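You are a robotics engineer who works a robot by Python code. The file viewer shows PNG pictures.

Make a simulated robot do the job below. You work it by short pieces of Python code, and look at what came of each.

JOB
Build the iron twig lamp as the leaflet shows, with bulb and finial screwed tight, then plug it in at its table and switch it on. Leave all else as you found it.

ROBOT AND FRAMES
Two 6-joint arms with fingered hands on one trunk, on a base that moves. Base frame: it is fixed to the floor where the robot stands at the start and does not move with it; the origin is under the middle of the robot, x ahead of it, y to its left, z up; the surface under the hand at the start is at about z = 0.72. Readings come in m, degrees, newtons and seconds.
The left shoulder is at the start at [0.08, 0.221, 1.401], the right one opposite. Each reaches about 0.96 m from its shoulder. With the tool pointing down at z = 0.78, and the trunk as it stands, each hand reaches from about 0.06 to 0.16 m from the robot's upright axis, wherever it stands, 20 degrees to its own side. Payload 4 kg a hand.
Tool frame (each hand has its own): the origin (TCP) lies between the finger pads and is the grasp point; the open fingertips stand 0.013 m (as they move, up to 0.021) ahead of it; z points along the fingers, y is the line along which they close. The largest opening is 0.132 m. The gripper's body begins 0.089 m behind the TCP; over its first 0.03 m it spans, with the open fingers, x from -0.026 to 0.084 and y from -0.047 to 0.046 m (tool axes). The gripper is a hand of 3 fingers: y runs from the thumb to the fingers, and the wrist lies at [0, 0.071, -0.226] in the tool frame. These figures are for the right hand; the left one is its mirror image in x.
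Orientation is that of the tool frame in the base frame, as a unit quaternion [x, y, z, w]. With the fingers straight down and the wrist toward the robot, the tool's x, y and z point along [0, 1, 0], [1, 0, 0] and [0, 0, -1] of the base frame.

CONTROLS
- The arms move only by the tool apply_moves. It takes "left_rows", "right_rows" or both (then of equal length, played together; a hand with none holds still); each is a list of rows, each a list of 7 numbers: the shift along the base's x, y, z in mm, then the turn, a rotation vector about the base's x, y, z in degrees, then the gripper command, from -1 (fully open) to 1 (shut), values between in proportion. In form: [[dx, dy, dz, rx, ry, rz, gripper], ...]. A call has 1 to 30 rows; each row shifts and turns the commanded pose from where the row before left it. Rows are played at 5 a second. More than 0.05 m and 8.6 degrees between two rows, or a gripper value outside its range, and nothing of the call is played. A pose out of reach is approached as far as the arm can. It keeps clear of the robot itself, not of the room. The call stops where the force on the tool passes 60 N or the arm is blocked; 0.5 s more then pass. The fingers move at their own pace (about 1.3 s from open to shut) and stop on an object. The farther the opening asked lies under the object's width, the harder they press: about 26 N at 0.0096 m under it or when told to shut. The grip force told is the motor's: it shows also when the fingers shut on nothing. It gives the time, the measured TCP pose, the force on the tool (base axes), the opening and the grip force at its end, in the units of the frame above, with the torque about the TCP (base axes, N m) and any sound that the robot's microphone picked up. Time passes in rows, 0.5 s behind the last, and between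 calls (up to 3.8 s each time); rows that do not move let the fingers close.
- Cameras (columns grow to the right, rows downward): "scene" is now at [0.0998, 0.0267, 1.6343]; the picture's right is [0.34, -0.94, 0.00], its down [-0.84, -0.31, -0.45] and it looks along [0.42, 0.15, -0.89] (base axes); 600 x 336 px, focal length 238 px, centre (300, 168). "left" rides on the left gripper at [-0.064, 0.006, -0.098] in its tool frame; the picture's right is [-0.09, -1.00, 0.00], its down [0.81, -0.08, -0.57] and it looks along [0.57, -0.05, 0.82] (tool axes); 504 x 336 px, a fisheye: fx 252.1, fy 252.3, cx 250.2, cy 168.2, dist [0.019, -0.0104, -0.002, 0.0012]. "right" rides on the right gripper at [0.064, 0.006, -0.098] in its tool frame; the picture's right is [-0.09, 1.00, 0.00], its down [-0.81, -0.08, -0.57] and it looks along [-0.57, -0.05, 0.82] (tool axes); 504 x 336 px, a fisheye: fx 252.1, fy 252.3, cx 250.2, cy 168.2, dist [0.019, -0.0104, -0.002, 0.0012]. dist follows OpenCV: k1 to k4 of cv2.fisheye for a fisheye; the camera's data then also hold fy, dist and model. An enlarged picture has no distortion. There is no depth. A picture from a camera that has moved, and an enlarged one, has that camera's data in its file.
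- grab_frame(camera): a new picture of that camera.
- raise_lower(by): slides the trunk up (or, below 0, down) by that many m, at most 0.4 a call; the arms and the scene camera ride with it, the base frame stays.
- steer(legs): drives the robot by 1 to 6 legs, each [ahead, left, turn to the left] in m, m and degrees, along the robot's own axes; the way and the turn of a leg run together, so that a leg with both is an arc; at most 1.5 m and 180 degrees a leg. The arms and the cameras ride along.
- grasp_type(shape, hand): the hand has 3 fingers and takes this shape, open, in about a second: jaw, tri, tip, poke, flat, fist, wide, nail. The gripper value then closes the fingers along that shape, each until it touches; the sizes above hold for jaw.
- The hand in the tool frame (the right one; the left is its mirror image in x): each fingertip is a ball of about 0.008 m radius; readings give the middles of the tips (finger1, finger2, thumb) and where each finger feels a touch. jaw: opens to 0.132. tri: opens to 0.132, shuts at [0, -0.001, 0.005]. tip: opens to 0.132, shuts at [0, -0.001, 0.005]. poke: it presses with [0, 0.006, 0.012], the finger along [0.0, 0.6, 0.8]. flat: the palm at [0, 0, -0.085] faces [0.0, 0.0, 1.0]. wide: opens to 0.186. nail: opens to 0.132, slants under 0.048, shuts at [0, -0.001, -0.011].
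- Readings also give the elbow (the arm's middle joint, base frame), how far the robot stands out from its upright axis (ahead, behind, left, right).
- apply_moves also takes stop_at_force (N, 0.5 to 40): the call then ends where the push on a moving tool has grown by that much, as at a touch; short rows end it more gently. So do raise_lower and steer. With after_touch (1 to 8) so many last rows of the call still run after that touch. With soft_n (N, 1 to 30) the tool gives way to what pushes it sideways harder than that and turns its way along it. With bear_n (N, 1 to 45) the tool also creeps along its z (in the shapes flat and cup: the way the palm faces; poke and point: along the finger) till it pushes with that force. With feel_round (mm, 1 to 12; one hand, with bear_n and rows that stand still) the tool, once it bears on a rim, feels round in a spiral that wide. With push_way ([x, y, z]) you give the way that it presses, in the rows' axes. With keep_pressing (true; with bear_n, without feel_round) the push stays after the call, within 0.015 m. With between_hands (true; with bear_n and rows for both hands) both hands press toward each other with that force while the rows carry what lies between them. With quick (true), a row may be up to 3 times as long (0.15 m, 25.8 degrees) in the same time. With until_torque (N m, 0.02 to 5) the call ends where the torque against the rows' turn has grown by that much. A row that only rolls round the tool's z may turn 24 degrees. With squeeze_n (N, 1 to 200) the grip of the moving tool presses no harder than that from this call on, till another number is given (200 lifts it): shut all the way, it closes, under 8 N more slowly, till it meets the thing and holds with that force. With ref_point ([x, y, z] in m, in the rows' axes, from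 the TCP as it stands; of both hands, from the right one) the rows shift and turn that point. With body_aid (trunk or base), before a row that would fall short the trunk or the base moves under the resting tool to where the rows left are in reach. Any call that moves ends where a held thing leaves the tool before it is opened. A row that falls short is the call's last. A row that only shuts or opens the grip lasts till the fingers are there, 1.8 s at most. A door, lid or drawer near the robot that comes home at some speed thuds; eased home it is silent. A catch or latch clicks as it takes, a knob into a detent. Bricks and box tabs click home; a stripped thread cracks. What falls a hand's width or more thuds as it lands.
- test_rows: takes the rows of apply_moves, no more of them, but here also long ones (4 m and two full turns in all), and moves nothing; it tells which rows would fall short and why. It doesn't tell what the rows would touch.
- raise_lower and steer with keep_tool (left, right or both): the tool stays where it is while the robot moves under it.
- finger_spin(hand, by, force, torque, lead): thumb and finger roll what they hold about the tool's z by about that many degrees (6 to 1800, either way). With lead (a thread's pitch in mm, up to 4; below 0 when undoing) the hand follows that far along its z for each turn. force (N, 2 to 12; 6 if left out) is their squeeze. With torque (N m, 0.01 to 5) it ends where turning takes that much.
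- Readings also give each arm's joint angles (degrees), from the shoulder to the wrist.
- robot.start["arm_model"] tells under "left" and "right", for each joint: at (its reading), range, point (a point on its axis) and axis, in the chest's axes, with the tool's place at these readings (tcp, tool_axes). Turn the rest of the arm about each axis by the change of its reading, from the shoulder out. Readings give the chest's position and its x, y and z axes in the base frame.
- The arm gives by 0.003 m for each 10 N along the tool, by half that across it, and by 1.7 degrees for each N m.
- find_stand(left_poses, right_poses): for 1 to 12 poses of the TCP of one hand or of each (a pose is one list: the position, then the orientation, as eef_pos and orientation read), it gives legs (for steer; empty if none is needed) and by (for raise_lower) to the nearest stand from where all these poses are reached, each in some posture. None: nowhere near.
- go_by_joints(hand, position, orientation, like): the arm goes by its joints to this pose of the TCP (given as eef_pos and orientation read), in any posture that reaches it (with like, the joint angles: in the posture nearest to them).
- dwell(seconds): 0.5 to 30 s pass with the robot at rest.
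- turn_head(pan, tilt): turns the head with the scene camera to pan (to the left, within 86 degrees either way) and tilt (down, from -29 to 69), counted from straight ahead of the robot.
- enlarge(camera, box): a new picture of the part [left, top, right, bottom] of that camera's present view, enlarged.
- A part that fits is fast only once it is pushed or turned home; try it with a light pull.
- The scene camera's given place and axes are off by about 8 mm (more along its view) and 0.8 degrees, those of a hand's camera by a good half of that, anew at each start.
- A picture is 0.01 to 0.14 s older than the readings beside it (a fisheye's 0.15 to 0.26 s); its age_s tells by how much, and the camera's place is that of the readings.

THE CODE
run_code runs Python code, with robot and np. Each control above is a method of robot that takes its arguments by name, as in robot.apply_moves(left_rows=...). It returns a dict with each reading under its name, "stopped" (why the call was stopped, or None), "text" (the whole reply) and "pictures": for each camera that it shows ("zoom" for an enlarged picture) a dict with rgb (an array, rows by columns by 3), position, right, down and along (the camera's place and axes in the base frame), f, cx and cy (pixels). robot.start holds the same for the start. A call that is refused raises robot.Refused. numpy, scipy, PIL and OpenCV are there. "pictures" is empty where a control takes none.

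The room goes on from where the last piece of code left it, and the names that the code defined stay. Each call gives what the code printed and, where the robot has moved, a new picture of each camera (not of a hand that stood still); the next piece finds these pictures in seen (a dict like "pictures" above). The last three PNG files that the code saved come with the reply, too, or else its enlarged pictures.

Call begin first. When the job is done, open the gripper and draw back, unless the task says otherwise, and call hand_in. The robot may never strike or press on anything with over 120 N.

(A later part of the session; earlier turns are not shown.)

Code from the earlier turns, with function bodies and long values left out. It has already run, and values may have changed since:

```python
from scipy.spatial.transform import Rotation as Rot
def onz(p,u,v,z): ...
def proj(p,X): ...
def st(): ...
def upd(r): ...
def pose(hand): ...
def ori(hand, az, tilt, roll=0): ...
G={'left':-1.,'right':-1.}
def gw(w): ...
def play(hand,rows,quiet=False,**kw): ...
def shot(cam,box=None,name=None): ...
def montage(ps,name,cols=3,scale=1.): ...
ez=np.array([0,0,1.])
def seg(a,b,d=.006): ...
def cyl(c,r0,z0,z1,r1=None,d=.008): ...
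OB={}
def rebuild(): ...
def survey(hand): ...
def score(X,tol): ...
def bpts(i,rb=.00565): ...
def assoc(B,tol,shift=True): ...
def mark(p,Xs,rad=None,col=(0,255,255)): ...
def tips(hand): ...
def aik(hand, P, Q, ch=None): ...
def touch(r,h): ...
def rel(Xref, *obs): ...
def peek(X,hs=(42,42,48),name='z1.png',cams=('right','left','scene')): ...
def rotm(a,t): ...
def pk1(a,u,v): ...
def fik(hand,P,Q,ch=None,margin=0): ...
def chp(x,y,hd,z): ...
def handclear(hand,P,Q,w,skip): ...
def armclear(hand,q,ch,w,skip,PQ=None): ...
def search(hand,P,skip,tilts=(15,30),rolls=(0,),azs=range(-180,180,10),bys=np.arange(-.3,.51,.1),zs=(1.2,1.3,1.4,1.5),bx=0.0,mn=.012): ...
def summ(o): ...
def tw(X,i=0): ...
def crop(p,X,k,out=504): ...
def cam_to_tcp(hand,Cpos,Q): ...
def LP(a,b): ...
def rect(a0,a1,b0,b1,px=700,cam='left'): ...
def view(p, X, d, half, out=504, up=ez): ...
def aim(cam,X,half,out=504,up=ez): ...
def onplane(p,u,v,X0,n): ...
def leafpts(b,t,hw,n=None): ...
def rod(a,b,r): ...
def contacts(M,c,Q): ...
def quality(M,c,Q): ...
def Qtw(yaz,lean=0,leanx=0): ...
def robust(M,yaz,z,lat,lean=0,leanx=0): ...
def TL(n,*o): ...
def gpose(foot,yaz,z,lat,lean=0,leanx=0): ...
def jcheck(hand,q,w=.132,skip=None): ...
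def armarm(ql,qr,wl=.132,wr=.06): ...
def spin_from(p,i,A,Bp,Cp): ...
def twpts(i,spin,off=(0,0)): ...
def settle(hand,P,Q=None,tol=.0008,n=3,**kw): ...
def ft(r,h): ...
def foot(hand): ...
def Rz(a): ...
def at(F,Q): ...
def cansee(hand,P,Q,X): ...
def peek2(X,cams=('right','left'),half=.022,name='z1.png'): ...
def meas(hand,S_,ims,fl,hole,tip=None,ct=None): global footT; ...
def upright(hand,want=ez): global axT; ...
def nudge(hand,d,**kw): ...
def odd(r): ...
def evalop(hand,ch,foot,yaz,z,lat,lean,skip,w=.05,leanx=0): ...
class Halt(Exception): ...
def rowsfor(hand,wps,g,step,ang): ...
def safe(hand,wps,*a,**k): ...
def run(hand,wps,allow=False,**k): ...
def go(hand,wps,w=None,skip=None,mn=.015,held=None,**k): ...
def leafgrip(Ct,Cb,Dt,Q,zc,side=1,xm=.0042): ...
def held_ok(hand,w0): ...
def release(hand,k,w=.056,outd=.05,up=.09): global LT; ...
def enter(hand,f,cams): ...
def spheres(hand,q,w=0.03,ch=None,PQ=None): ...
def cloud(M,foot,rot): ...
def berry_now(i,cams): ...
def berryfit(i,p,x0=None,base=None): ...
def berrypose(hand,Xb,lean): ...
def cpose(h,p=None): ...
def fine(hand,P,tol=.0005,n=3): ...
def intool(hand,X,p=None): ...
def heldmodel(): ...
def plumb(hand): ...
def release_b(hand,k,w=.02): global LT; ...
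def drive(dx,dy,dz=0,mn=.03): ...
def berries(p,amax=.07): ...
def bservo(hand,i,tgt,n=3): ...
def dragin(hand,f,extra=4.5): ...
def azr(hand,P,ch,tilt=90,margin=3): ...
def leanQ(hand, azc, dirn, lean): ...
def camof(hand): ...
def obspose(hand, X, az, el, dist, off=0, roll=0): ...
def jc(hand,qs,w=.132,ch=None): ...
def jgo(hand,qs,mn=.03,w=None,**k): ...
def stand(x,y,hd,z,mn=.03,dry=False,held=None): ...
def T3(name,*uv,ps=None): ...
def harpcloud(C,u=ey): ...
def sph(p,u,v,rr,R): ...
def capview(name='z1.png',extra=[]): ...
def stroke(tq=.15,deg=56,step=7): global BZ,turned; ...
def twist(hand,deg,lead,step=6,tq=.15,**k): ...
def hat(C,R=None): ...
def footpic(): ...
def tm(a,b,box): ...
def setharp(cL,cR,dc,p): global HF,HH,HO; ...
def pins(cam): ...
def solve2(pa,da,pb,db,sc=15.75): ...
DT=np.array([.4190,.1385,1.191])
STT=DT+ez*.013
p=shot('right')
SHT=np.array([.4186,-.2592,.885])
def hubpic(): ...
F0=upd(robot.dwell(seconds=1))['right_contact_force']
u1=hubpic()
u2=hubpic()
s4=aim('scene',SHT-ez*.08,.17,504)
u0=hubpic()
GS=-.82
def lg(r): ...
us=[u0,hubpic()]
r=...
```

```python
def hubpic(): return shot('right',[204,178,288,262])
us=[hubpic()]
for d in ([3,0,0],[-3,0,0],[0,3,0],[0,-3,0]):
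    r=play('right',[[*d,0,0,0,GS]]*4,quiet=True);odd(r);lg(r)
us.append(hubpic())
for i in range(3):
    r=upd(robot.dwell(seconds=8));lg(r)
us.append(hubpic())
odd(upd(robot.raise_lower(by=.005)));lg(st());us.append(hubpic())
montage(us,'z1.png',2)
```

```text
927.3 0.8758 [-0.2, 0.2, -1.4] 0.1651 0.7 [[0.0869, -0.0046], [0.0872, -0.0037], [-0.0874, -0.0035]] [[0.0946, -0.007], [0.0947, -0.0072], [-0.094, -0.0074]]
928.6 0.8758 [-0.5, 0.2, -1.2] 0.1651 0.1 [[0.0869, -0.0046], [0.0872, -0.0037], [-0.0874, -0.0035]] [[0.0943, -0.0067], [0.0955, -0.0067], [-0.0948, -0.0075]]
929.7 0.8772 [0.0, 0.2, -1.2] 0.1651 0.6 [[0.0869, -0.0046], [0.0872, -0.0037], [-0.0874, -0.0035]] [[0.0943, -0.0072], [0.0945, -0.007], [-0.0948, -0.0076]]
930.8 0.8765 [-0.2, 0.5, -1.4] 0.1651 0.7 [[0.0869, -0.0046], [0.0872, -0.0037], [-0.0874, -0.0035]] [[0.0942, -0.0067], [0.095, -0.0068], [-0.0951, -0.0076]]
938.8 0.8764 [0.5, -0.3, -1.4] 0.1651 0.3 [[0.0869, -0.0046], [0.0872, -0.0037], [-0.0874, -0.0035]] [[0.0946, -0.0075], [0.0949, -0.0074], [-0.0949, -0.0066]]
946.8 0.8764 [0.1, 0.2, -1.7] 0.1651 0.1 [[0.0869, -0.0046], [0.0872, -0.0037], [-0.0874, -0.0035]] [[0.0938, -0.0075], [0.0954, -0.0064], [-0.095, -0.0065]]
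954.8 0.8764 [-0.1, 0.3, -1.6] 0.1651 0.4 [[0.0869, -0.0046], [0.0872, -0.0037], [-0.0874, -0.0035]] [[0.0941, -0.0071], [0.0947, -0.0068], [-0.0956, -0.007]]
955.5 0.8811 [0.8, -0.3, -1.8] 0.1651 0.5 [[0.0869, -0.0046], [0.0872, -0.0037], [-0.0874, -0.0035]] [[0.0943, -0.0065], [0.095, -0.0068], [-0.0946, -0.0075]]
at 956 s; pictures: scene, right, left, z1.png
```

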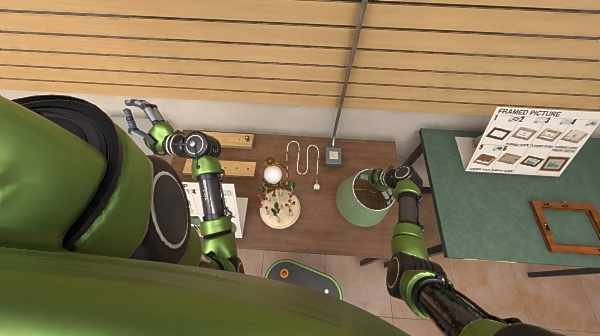

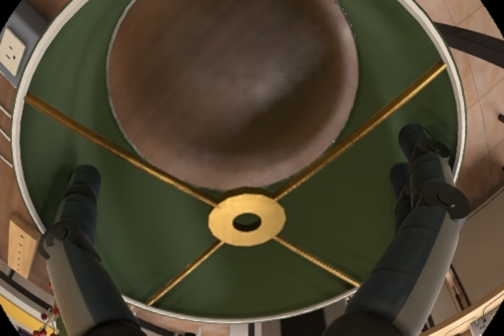

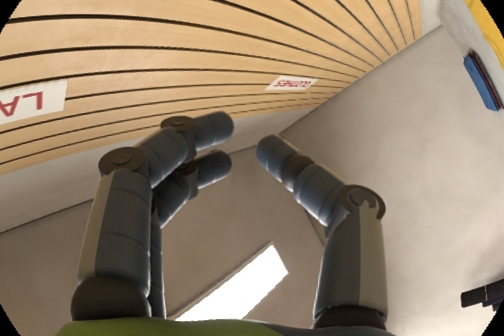

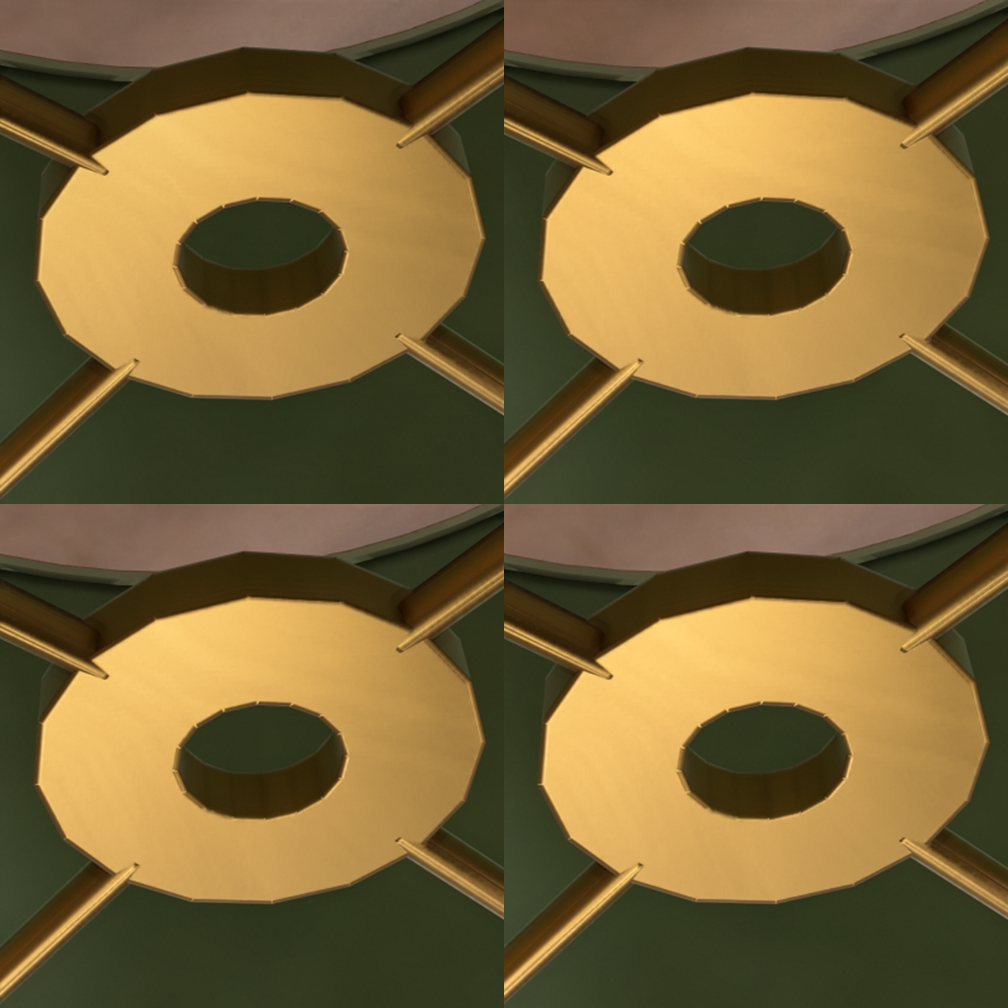

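```python
uvb=[(146,60),(150,85),(165,115),(190,139),(225,154),(260,154),(300,138),(325,110),(340,75),(342,50),(165,8)]
C=np.array([onz(p,*a,.722) for a in uvb])[:,:2];M=np.c_[2*C,np.ones(len(C))];s=np.linalg.lstsq(M,(C**2).sum(1),rcond=None)[0];RB=np.sqrt(s[2]+s[0]**2+s[1]**2);print(s[:2],RB,(np.linalg.norm(C-s[:2],axis=1)-RB).std())
pf=shot('right');uz=hubpic()
top=[(20,100),(17,140),(22,185),(38,228),(128,303),(170,317),(240,321),(300,314),(345,298),(463,130),(461,95),(447,50),(420,10),(50,12),(30,55)]
bot=[(107,70),(113,115),(135,152),(170,178),(210,189),(290,180),(330,148),(352,105),(358,65),(352,30),(335,2),(133,2),(115,32)]
hubv=[(249,93),(341,99),(471,179),(484,238),(464,298),(349,381),(273,398),(192,397),(66,333),(38,281),(42,218),(162,116)]
from scipy.optimize import least_squares
P_,Q_=pf['tool']['right']
def res(x):
    c=P_+x[:3];n=np.array([x[3],x[4],1.]);n/=np.linalg.norm(n);o=[]
    for pp,uv,h,R,w in ((pf,top,x[5],x[6],1),(pf,bot,x[5]-.163,RB,1),(uz,hubv,0,.015,6)):
        for a in uv: o.append(w*(np.linalg.norm(onplane(pp,*a,c+n*h,n)-c-n*h)-R))
    return np.array(o+[(x[5]-.006)*.5,(x[6]-.0895)*.5])*1000
f=least_squares(res,[0,0,.03,0,0,.006,.0895],x_scale=.01);print(f.x,np.abs(f.fun).max(),f.fun.std())
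n=np.array([*f.x[3:5],1]);n/=np.linalg.norm(n);SO=Q_.T@f.x[:3];SN=Q_.T@n;print('hub in tool',SO,'axis in tool',SN,'tilt',np.degrees(np.arccos(n[2])))
```

```text
[ 0.4192 -0.2597] 0.1194917754512706 0.001243465103269903
[-0.0052 -0.0005  0.0311 -0.0855 -0.039   0.0087  0.0884] 4.024498745184249 1.36202384491269
hub in tool [-0.0034  0.004  -0.0311] axis in tool [-0.0353  0.085  -0.9958] tilt 5.367228038671557
at 956 s; pictures: 2396_zoom.png
```

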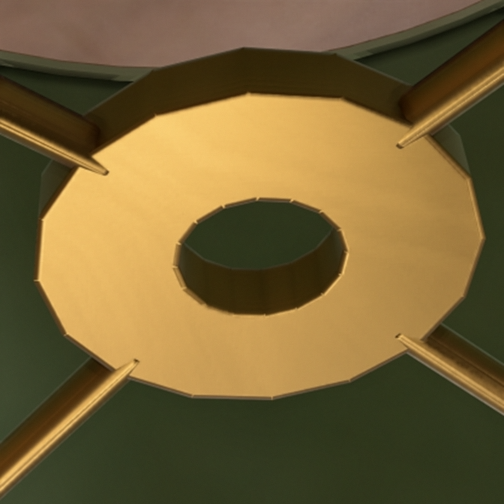

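```python
OB.pop('shade');rebuild()
def alignR(a,b):
    v=np.cross(a,b);return Rot.from_rotvec(v/np.linalg.norm(v)*np.arcsin(np.linalg.norm(v))).as_matrix()
def shadeQ(az):
    Q=ori('right',az,90);return alignR(Q@SN,ez)@Q
def shat(Hb,Q): return (np.array(Hb,float)-Q@SO,Q)
sc=cyl(np.zeros(3),.12,-.157,.007,.0895,.012);Ql=shadeQ(-46);HS=np.c_[SO+sc@Ql,np.full(len(sc),.002)]
for bx,by in ((-.19,.28),(-.22,.28),(-.25,.28),(-.22,.35),(-.28,.28)):
    ch=chp(bx,by,-25,1.583)
    for az in (-35,-46,-55):
        print(bx,by,az,[[np.round(q).astype(int).tolist() for q in fik('right',*shat([*DT[:2],z],shadeQ(az)),ch,2) if q[5]<0] for z in (1.38,1.195)])
```

```text
-0.19 0.28 -35 [[[-29, 54, 0, 74, 29, -104, 143]], [[-29, 42, 0, 65, 28, -85, 133]]]
-0.19 0.28 -46 [[[-30, 53, 0, 77, 23, -101, 152]], [[-30, 40, 0, 68, 23, -81, 144]]]
-0.19 0.28 -55 [[[-30, 52, 0, 79, 18, -100, 159]], [[-30, 39, 0, 70, 18, -79, 152]]]
-0.22 0.28 -35 [[[-29, 59, 0, 64, 28, -100, 140]], [[-29, 48, 0, 54, 28, -80, 130]]]
-0.22 0.28 -46 [[[-30, 57, 0, 67, 23, -97, 150]], [[-30, 46, 0, 57, 23, -77, 141]]]
-0.22 0.28 -55 [[[-30, 56, 0, 69, 18, -95, 157]], [[-30, 45, 0, 59, 19, -75, 151]]]
-0.25 0.28 -35 [[[-29, 65, 0, 52, 28, -94, 137]], [[-29, 56, 0, 38, 29, -74, 126]]]
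-0.25 0.28 -46 [[[-29, 63, 0, 56, 23, -91, 147]], [[-29, 54, 0, 43, 24, -71, 138]]]
-0.25 0.28 -55 [[[-30, 62, 0, 58, 18, -90, 155]], [[-30, 52, 0, 46, 20, -69, 148]]]
-0.22 0.35 -35 [[[-23, 59, 0, 65, 31, -102, 136]], [[-23, 48, 0, 54, 30, -84, 125]]]
-0.22 0.35 -46 [[[-23, 57, 0, 68, 26, -99, 145]], [[-23, 46, 0, 58, 26, -80, 136]]]
-0.22 0.35 -55 [[[-24, 56, 0, 70, 21, -97, 153]], [[-24, 44, 0, 60, 22, -77, 145]]]
-0.28 0.28 -35 [[[-29, 73, 0, 35, 28, -86, 133]], []]
-0.28 0.28 -46 [[[-29, 70, 0, 41, 23, -84, 144]], []]
-0.28 0.28 -55 [[[-30, 68, 0, 44, 19, -83, 153]], [[-30, 64, 0, 22, 22, -58, 143]]]
at 956 s; pictures: none, as the robot has not moved
```

```python
P_,Q_=pose('right')
wps=[(P_+ez*.08,Ql),(np.array([.50,-.265,1.15]),Ql),(np.array([.57,-.27,1.35]),Ql)]
r=go('right',wps,w=.132,mn=.03,held=HS,step=.018,ang=2);lg(r);u1=hubpic()
montage([uz,u1],'z1.png',2)
stand(-.21,.29,-25,1.583,dry=True,held=('right',HS))
```

```text
clear (0.16, 'table', 'tip', 0, 1, 6) arm-arm 0.287 end q [-9, 54, 0, 75, 33, -108, 137] held (0.082, 'outlet', 0, 1)
r P [ 0.5683 -0.2712  1.3492] F [-0.2, 0.5, -1.4] T [0.01, 0.01, 0.01] w 0.1652 g 0.3 q [-8, 54, 0, 77, 33, -109, 137]
  err mm [-1.7 -1.2 -0.8] deg [-0.34  0.29  0.02]
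962.7 1.3492 [-0.2, 0.5, -1.4] 0.1652 0.3 [[0.0869, -0.0046], [0.0872, -0.0037], [-0.0874, -0.0035]] [[0.0947, -0.0063], [0.095, -0.0066], [-0.0951, -0.0082]]
stand clear (0.124, 'harp', 'wrist', 'left', 0)
held (0.089, 'harp', 22)
at 963 s; pictures: scene, right, z1.png
```

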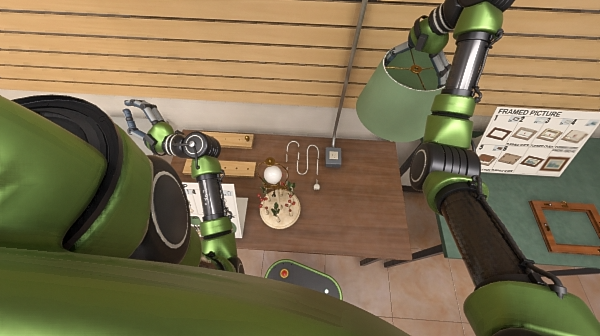

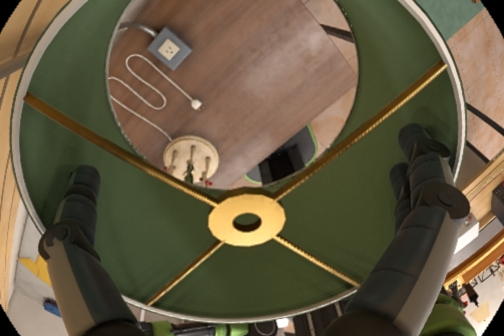

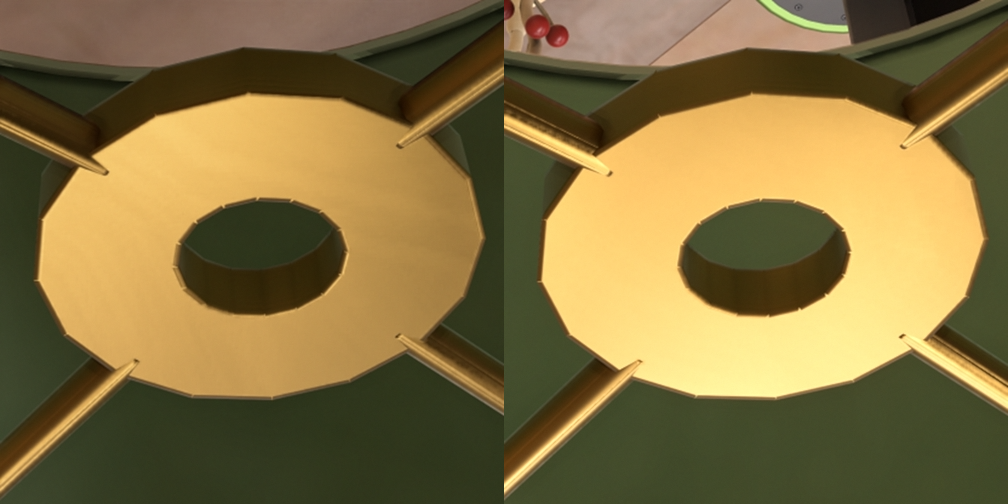

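```python
stand(-.21,.29,-25,1.583,held=('right',HS));lg(st())
ql0=np.array(st()['left_joint angles'])
for az in (-40,-60,-80):
  for el in (25,35):
    for roll in (180,135,-135,90,-90):
        P,Q=obspose('left',STT,az,el,.34,8,roll)
        s=[np.round(q).astype(int).tolist() for q in fik('left',P,Q,None,5) if q[5]<0]
        if s: print(az,el,roll,P.round(3),s)
```

```text
stand clear (0.124, 'harp', 'wrist', 'left', 0)
held (0.089, 'harp', 22)
[-0.2046, 0.2913, -24.8] [-0.2033, 0.2868, 1.5834]
l P [0.3674 0.704  1.3072] F [-0.2, 0.7, -0.2] T [-0.02, 0.03, 0.04] w 0.0117 g 0.0 q [35, -13, 0, 121, -75, -70, 17]
r P [ 0.3913 -0.0798  1.3492] F [0.7, -0.9, -1.0] T [0.02, -0.02, 0.0] w 0.1652 g 0.1 q [-9, 54, 0, 77, 33, -109, 137]
965.4 1.3492 [0.7, -0.9, -1.0] 0.1652 0.1 [[0.0869, -0.0046], [0.0872, -0.0037], [-0.0874, -0.0035]] [[0.0939, -0.0069], [0.0948, -0.0067], [-0.0948, -0.0079]]
-80 25 180 [0.391 0.334 1.31 ] [[26, 12, 0, 133, 21, -96, -144]]
-80 25 -90 [0.372 0.333 1.304] [[39, -11, 0, 127, 99, -68, 100]]
-80 35 180 [0.394 0.313 1.343] [[17, 21, 0, 133, 9, -108, -145]]
-80 35 -90 [0.375 0.313 1.337] [[34, -6, 0, 135, 82, -68, 114]]
at 965 s; pictures: scene, right, left
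```

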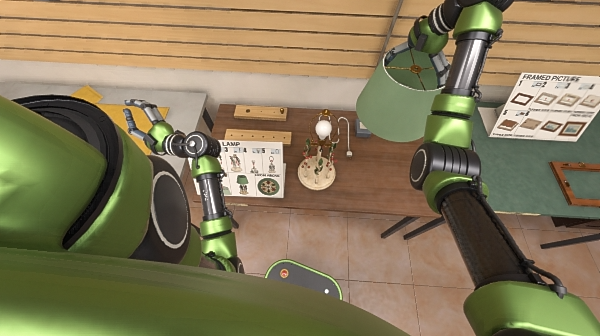

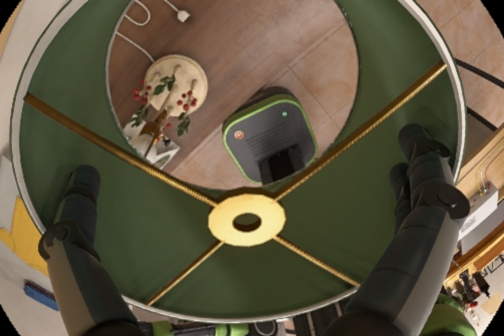

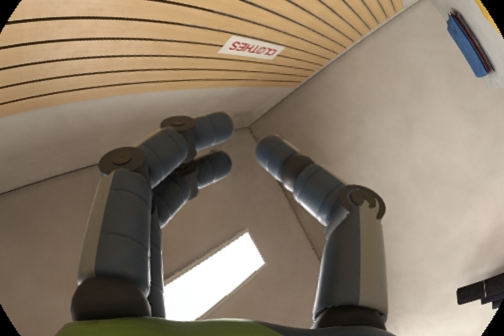

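```python
jgo('left',[[36,8,0,130,0,-90,-120],[32,11,0,133,21,-96,-144]],w=.02,mn=.05)
r=play('left',[[0,0,0,0,0,0,-1]]*4,quiet=True)
o1=aim('left',STT+ez*.02,.16,750);o2=aim('scene',STT+ez*.05,.25,750);montage([o1,o2],'z1.png',2);lg(st())
```

```text
min (0.231, 'harp', 'tip') 40 41 aa 0.322 end (0.231, 'harp', 'tip')
l P [0.395  0.382  1.2974] F [0.1, 0.4, 0.1] T [0.02, 0.04, 0.0] w 0.0117 g 0.2 q [32, 11, 0, 134, 21, -97, -144]
  err mm [-0.6 -0.4  0.6] deg [-0.11  0.09  0.25]
975.6 1.3497 [-0.3, -0.2, -1.8] 0.1652 0.8 [[0.0869, -0.0046], [0.0872, -0.0037], [-0.0874, -0.0035]] [[0.0942, -0.0066], [0.0944, -0.0075], [-0.0947, -0.0075]]
at 976 s; pictures: scene, left, z1.png
```

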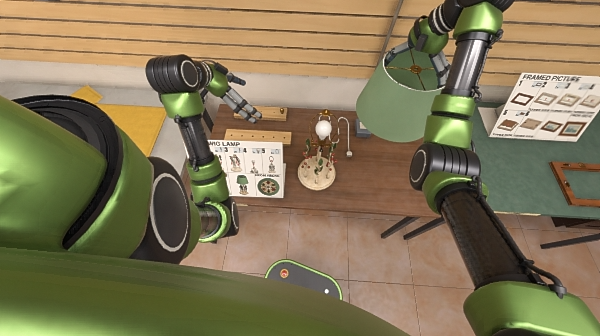

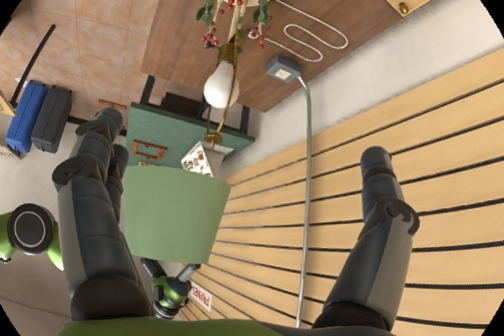

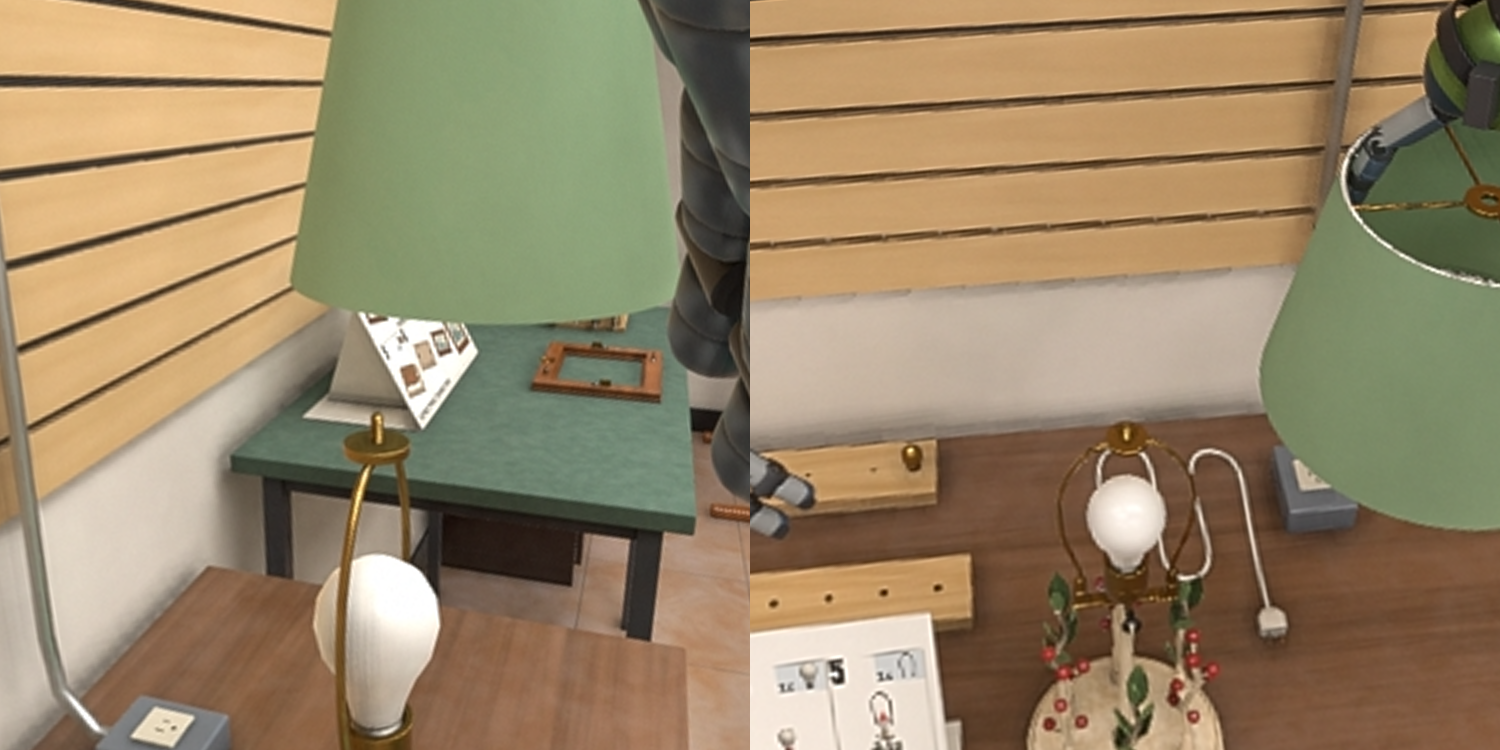

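```python
P_,Q_=pose('right');hb=P_+Q_@SO;v=(hb-o1['position'])*[1,1,0];v/=np.linalg.norm(v)
zb=onplane(o1,487,324,hb-v*.12,v)[2];print('bottom',zb,'hub',hb,'stud',T3('stud',(377,414),(376,425),ps=(o1,o2)))
assert zb>1.213
r=go('right',[shat([*DT[:2],hb[2]+.002],Ql)],w=.132,mn=.03,held=HS,step=.012,stop_at_force=2);lg(r)
r=go('right',[shat([*DT[:2],1.226],Ql)],w=.132,mn=.005,step=.012,held=HS,stop_at_force=2);lg(r)
X=STT+ez*.01
o1=aim('left',X,.035);o2=aim('right',X,.035);o3=aim('scene',X,.035);montage([o1,o2,o3],'z1.png',3)
```

```text
stud [0.4178 0.1381 1.2057] [0.6 0.6]
bottom 1.222613984196457 hub [ 0.3884 -0.0785  1.3812] stud [0.4178 0.1381 1.2057]
clear (0.134, 'harp', 'tip', 0, 13, 18) arm-arm 0.199 end q [-29, 55, 0, 73, 23, -100, 151] held (0.018, 'harp', 0, 8)
r P [0.4215 0.1375 1.3508] F [-0.1, 0.6, -1.2] T [-0.01, 0.0, -0.03] w 0.1652 g 1.2 q [-29, 54, 0, 75, 24, -101, 151]
  err mm [-0.  -0.3 -0.9] deg [ 0.21  0.42 -0.11]
984.8 1.3508 [-0.1, 0.6, -1.2] 0.1652 1.2 [[0.0869, -0.0046], [0.0872, -0.0037], [-0.0874, -0.0035]] [[0.0947, -0.0068], [0.0952, -0.007], [-0.0946, -0.0074]]
clear (0.044, 'harp', 'fing', 0, 13, 13) arm-arm 0.186 end q [-29, 44, 0, 67, 23, -84, 144] held (0.057, 'harp', 0, 13)
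r P [0.4217 0.1401 1.1941] F [0.3, -1.1, -1.0] T [-0.03, 0.04, 0.0] w 0.1652 g 0.9 q [-29, 43, 0, 69, 23, -85, 144]
  err mm [ 0.2  2.3 -0.4] deg [ 0.04 -0.    0.05]
991.5 1.1941 [0.3, -1.1, -1.0] 0.1652 0.9 [[0.0869, -0.0046], [0.0872, -0.0037], [-0.0874, -0.0035]] [[0.0935, -0.0064], [0.0949, -0.0074], [-0.0947, -0.0085]]
at 992 s; pictures: scene, right, z1.png
```

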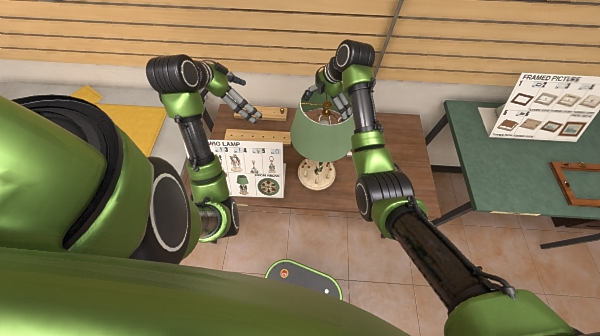

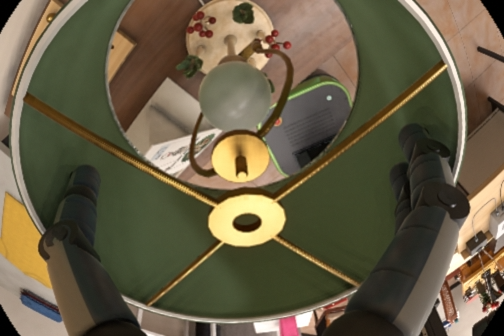

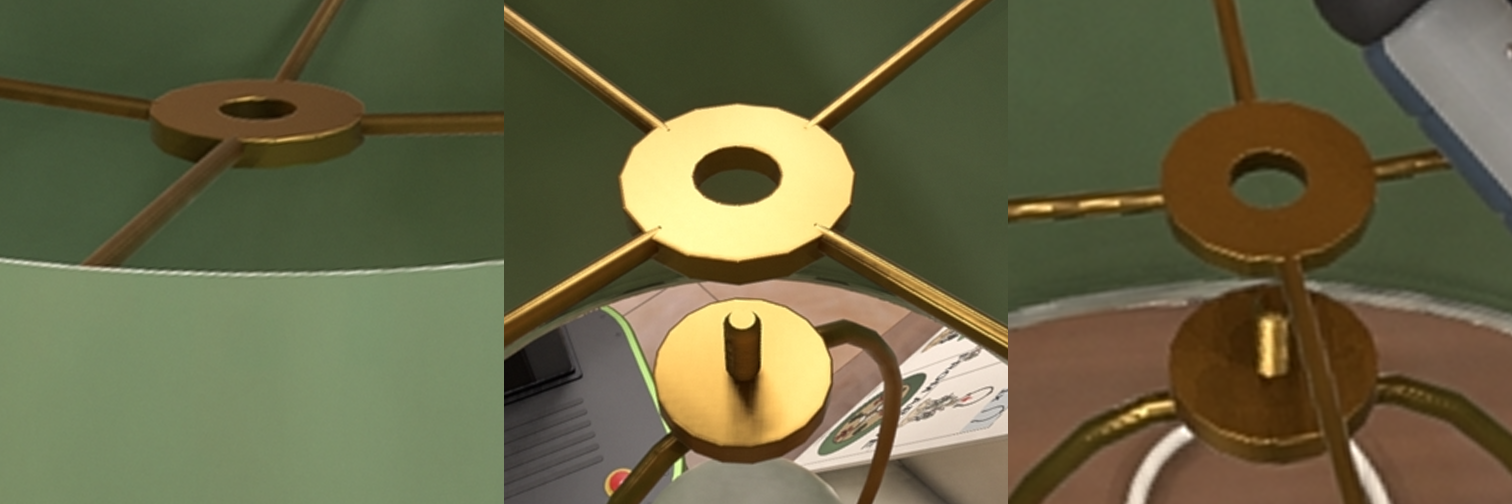

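```python
f,e=rel(STT,(o2,(233,175),(239,320)),(o3,(261,180),(263,293)));print(f,e)
d=np.array([-f[0],-f[1],-(f[2]-7)])
r=play('right',[[*(d/5),0,0,0,GS]]*5+[[0,0,0,0,0,0,GS]],stop_at_force=2);odd(r)
X=STT
o1=aim('left',X,.025);o2=aim('right',X,.025);o3=aim('scene',X,.025);montage([o1,o2,o3],'z1.png',3)
```

```text
[-2.03  0.95 25.93] [0.19 0.19]
r P [0.4228 0.1379 1.1767] F [-0.1, -0.6, -1.1] T [0.01, 0.02, -0.02] w 0.1652 g 0.7 q [-29, 42, 0, 67, 23, -82, 143]
at 994 s; pictures: scene, right, z1.png
```

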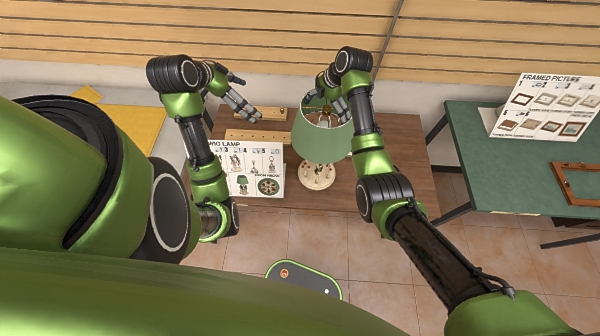

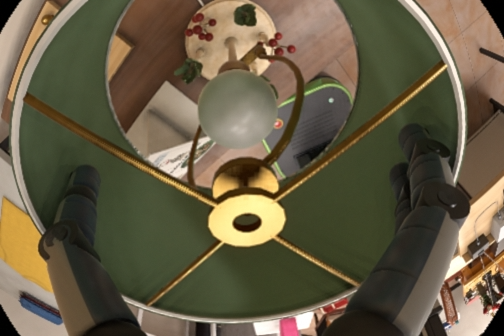

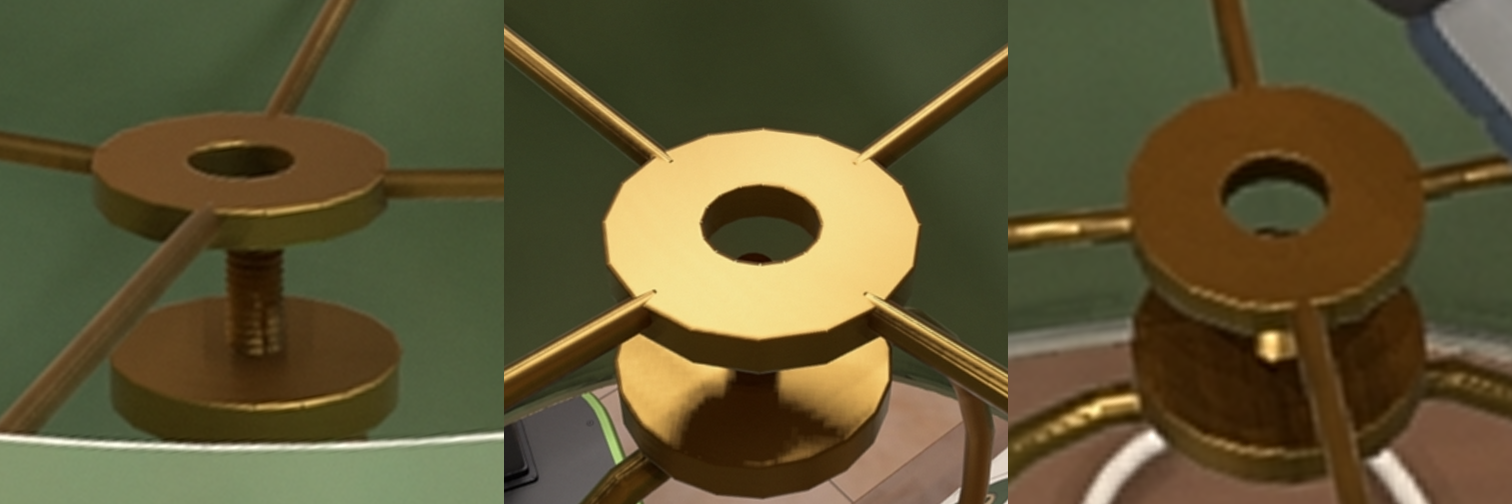

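```python
r=play('right',[[-.5,0,-1,0,0,0,GS]]*2+[[0,0,-1,0,0,0,GS]]*20,stop_at_force=2.5);odd(r);lg(r)
o1=aim('left',X,.025);o2=aim('right',X,.025);o3=aim('scene',X,.025);montage([o1,o2,o3],'z1.png',3)
```

```text
r P [0.4223 0.1378 1.1589] F [-0.4, 0.0, -1.0] T [0.01, -0.02, -0.01] w 0.1656 g 0.5 q [-29, 42, 0, 65, 24, -80, 142]
STOPPED: stopped in row 19 (right hand): the force on the tool changed by as much as was asked; the commanded pose now lies on the row's line, as far along as the tool got
   ! ["stopped in row 19 (right hand): the force on the tool changed by as much as was asked; the commanded pose now lies on the row's line, as far along as the tool got"]
998.0 1.1589 [-0.4, 0.0, -1.0] 0.1656 0.5 [[0.0869, -0.0046], [0.088, -0.0041], [-0.0879, -0.0048]] [[0.095, -0.0064], [0.0949, -0.0067], [-0.0957, -0.0086]]
at 998 s; pictures: scene, right, z1.png
```

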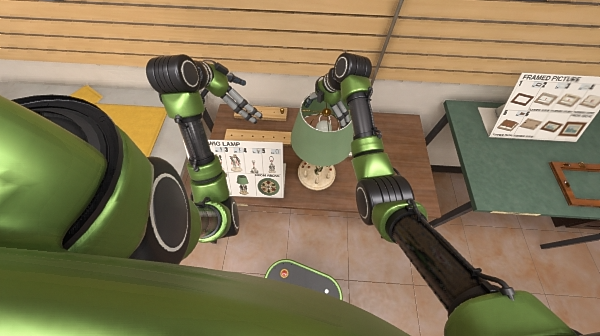

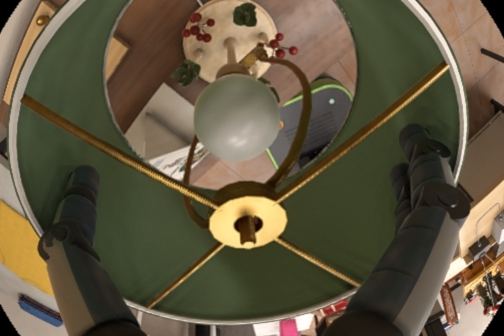

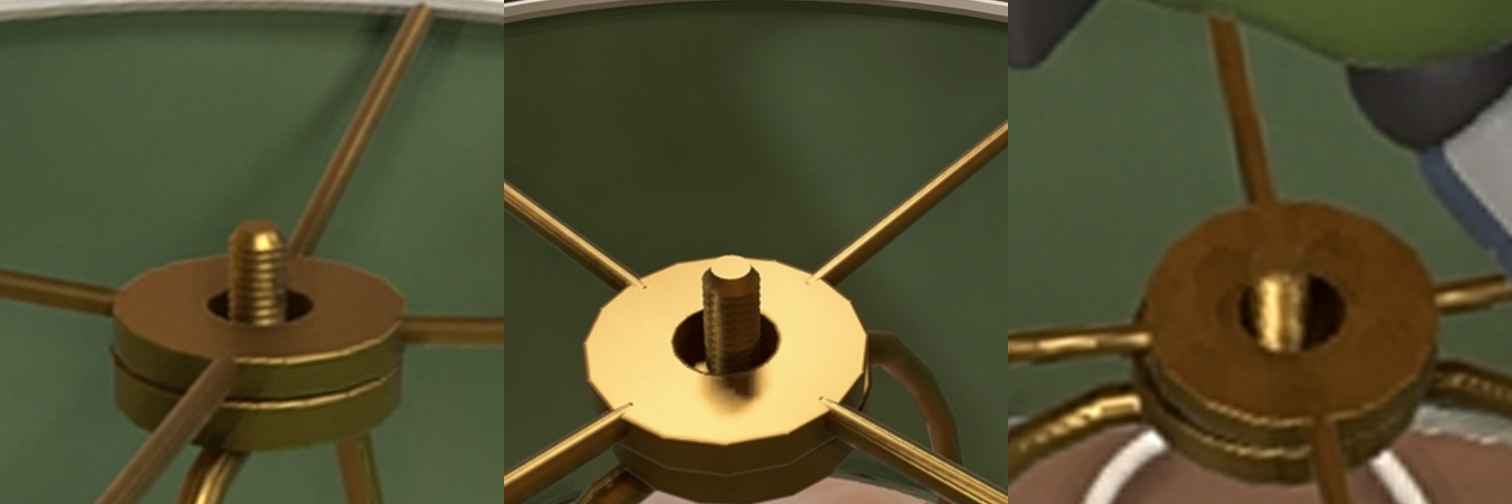

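```python
r=play('right',[[0,.5,0,0,0,0,GS]]*2+[[0,0,-.5,0,0,0,GS]]*8,stop_at_force=4);odd(r);lg(r)
a_=aim('left',X,.025)
for g in (-.7,-.6,-.45):
    r=play('right',[[0,0,0,0,0,0,g]]*3,quiet=True);odd(r);lg(r)
o1=aim('left',X,.025);o2=aim('right',X,.025);o3=aim('scene',X,.025);montage([a_,o1,o2,o3],'z1.png',2)
```

```text
r P [0.4216 0.1392 1.1576] F [0.5, -0.2, 0.2] T [-0.04, 0.04, -0.01] w 0.166 g 0.7 q [-29, 42, 0, 65, 23, -80, 142]
1000.2 1.1576 [0.5, -0.2, 0.2] 0.166 0.7 [[0.088, -0.0042], [0.0879, -0.0051], [-0.089, -0.0048]] [[0.095, -0.0076], [0.0947, -0.0072], [-0.0964, -0.0077]]
r P [0.4216 0.1391 1.1576] F [-0.3, -0.8, 0.4] T [-0.01, 0.0, -0.01] w 0.1571 g 0.0 q [-29, 42, 0, 65, 23, -80, 142]
STOPPED: stopped in row 2 (right hand): the held thing left the tool; the commanded pose is now the measured one
   ! ['stopped in row 2 (right hand): the held thing left the tool; the commanded pose is now the measured one']
1001.2 1.1576 [-0.3, -0.8, 0.4] 0.1571 0.0 [[0.0857, -0.0014], [0.086, -0.0025], [-0.0874, -0.0034]] [None, None, [-0.0946, -0.0071]]
1002.8 1.1576 [-0.5, 0.4, 0.6] 0.1501 0.1 [[0.0824, -0.0006], [0.0818, -0.0007], [-0.0848, -0.0007]] []
1004.4 1.1576 [0.1, -0.2, -0.4] 0.1325 0.0 [[0.0764, 0.0046], [0.0751, 0.0054], [-0.0762, 0.0038]] []
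at 1004 s; pictures: scene, right, z1.png
```

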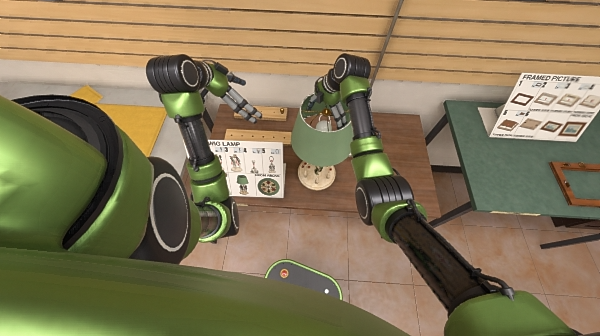

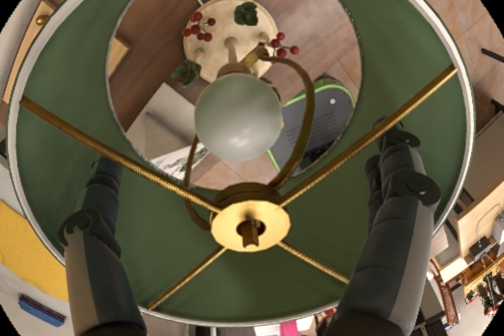

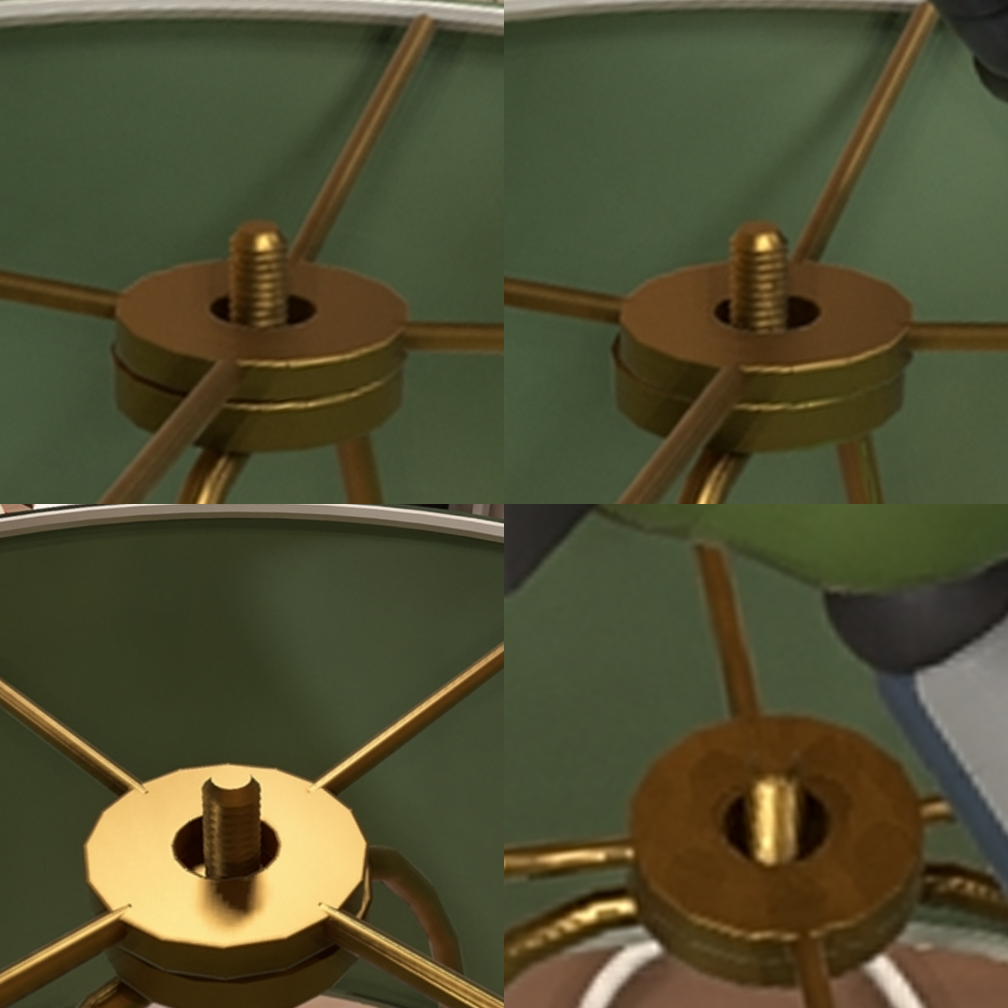

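```python
r=play('right',[[0,0,0,0,0,0,-.15]]*4,quiet=True);odd(r)
r=play('right',[[0,0,8,0,0,0,-.15]]*12,stop_at_force=2);odd(r)
WT=np.array([.4185,.1383,1.195])
OB['shade']=np.vstack([cyl(WT,.12,1.038,1.202,.0895,.006),cyl(WT,.015,1.191,1.195,d=.003)]+[seg(WT-ez*.002,WT-ez*.002+np.array([np.cos(a),np.sin(a),0])*.088,.004) for a in np.radians([-1,89,179,269])]);rebuild()
P_,Q_=pose('right');Qs=ori('right',-46,90)
go('right',[(WT+ez*.065,Qs)],w=.11,mn=.02)
r=upd(robot.grasp_type(shape='jaw',hand='right'));odd(r);G['right']=-1
g=gw(.011);r=play('right',[[0,0,0,0,0,0,g]]*8);print(r['right_fingertips'])
go('right',[(WT+ez*.03,Qs)],w=.011,mn=.005,step=.008,stop_at_force=2)
X=WT+ez*.01
o1=aim('left',X,.035);o2=aim('right',X,.035);o3=aim('scene',X,.035);montage([o1,o2,o3],'z1.png',3)
for o in (o1,o2,o3): print([proj(o,t).round() for t in tips('right')],proj(o,STT).round())
```

```text
r P [0.4205 0.1394 1.2525] F [-0.2, -0.4, -0.3] T [0.0, 0.03, 0.03] w 0.1062 g 0.1 q [-29, 46, 0, 73, 23, -91, 147]
clear (0.05, 'shade', 'tip', 0, 1, 1) arm-arm 0.198 end q [-28, 44, 0, 78, 25, -89, 146] held 
r P [0.4198 0.1367 1.2608] F [0.3, 0.0, 0.4] T [0.0, -0.01, -0.02] w 0.1062 g 0.0 q [-28, 43, 0, 79, 25, -90, 147]
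  err mm [ 1.3 -1.6  0.8] deg [-0.04 -0.11  0.1 ]
r P [0.4198 0.1369 1.2608] F [0.3, -0.1, 0.4] T [-0.01, 0.03, 0.02] w 0.0108 g 0.0 q [-28, 43, 0, 79, 25, -90, 147]
[[0.0122, 0.0129, 0.005], [-0.0118, 0.0147, 0.0051], [0.0, -0.0149, 0.0044]]
clear (0.011, 'harp', 'tip', 0, 2, 2) arm-arm 0.191 end q [-28, 42, 0, 76, 25, -85, 145] held 
r P [0.4175 0.1402 1.2232] F [0.1, 0.4, 0.7] T [0.0, 0.01, 0.01] w 0.0109 g 0.0 q [-28, 40, 0, 78, 25, -86, 145]
  err mm [-1.   1.9 -1.8] deg [0.  0.  0.1]
[array([283., 127.]), array([395., 171.]), array([165., 184.])] [248. 259.]
[array([168., 285.]), array([128., 131.]), array([367., 166.])] [256. 256.]
[array([367., 177.]), array([286., 294.]), array([149., 150.])] [250. 254.]
at 1018 s; pictures: scene, right, z1.png
```

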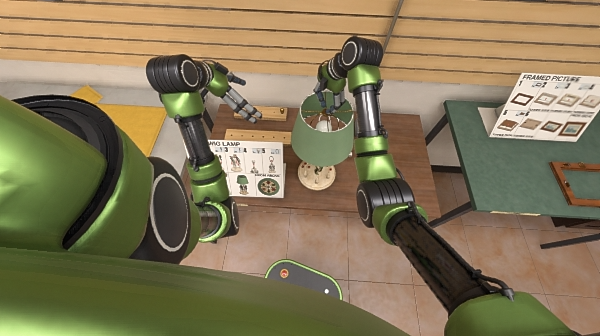

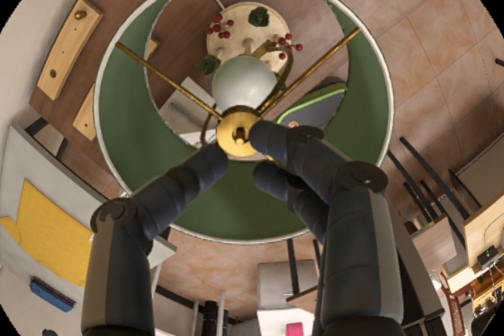

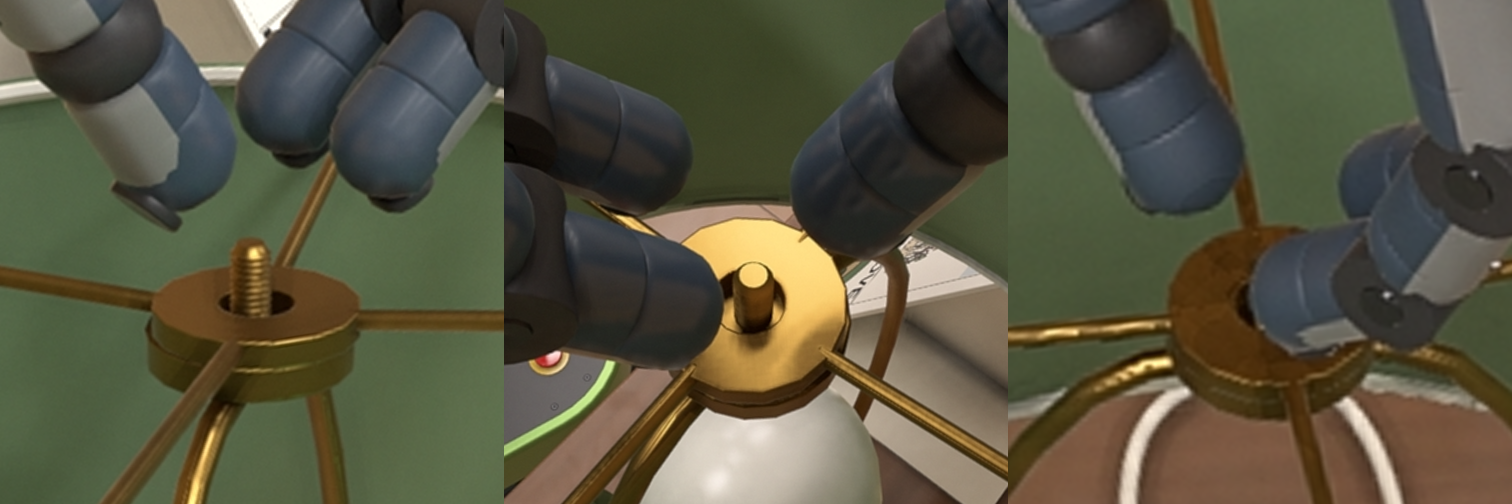

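```python
nudge('right',[2.0,-.7,0])
r=play('right',[[0,0,-2,0,0,0,g]]*4+[[0,0,-.7,0,0,0,g]]*24,stop_at_force=9);odd(r);print(r['right_fingertips'],r.get('right_touch'))
a_=aim('left',X,.035)
r=play('right',[[0,0,2,0,0,0,g]]*4+[[0,0,8,0,0,0,g]]*6);odd(r)
o1=aim('left',X,.025);o2=aim('right',X,.025);montage([a_,o1,o2],'z1.png',3)
```

```text
r P [0.4197 0.1381 1.223 ] F [0.4, 0.7, 0.4] T [0.0, 0.02, 0.02] w 0.0109 g 0.1 q [-28, 41, 0, 77, 25, -86, 145]
r P [0.4204 0.1386 1.2103] F [1.1, 0.4, 3.2] T [-0.02, 0.02, 0.0] w 0.0091 g 0.0 q [-28, 40, 0, 76, 25, -84, 144]
STOPPED: stopped in row 23 (right hand): the force on the tool changed by as much as was asked; the commanded pose now lies on the row's line, as far along as the tool got
   ! ["stopped in row 23 (right hand): the force on the tool changed by as much as was asked; the commanded pose now lies on the row's line, as far along as the tool got"]
[[0.0117, 0.0139, 0.0056], [-0.0121, 0.0126, 0.0055], [0.0, -0.0149, 0.0044]] [[0.0087, 0.0127, 0.0153], [-0.0131, 0.0122, 0.0149], None]
r P [0.4204 0.1387 1.2647] F [-0.1, 0.2, 0.0] T [-0.01, 0.06, -0.03] w 0.0121 g 0.0 q [-28, 44, 0, 79, 25, -90, 147]
at 1026 s; pictures: scene, right, z1.png
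```

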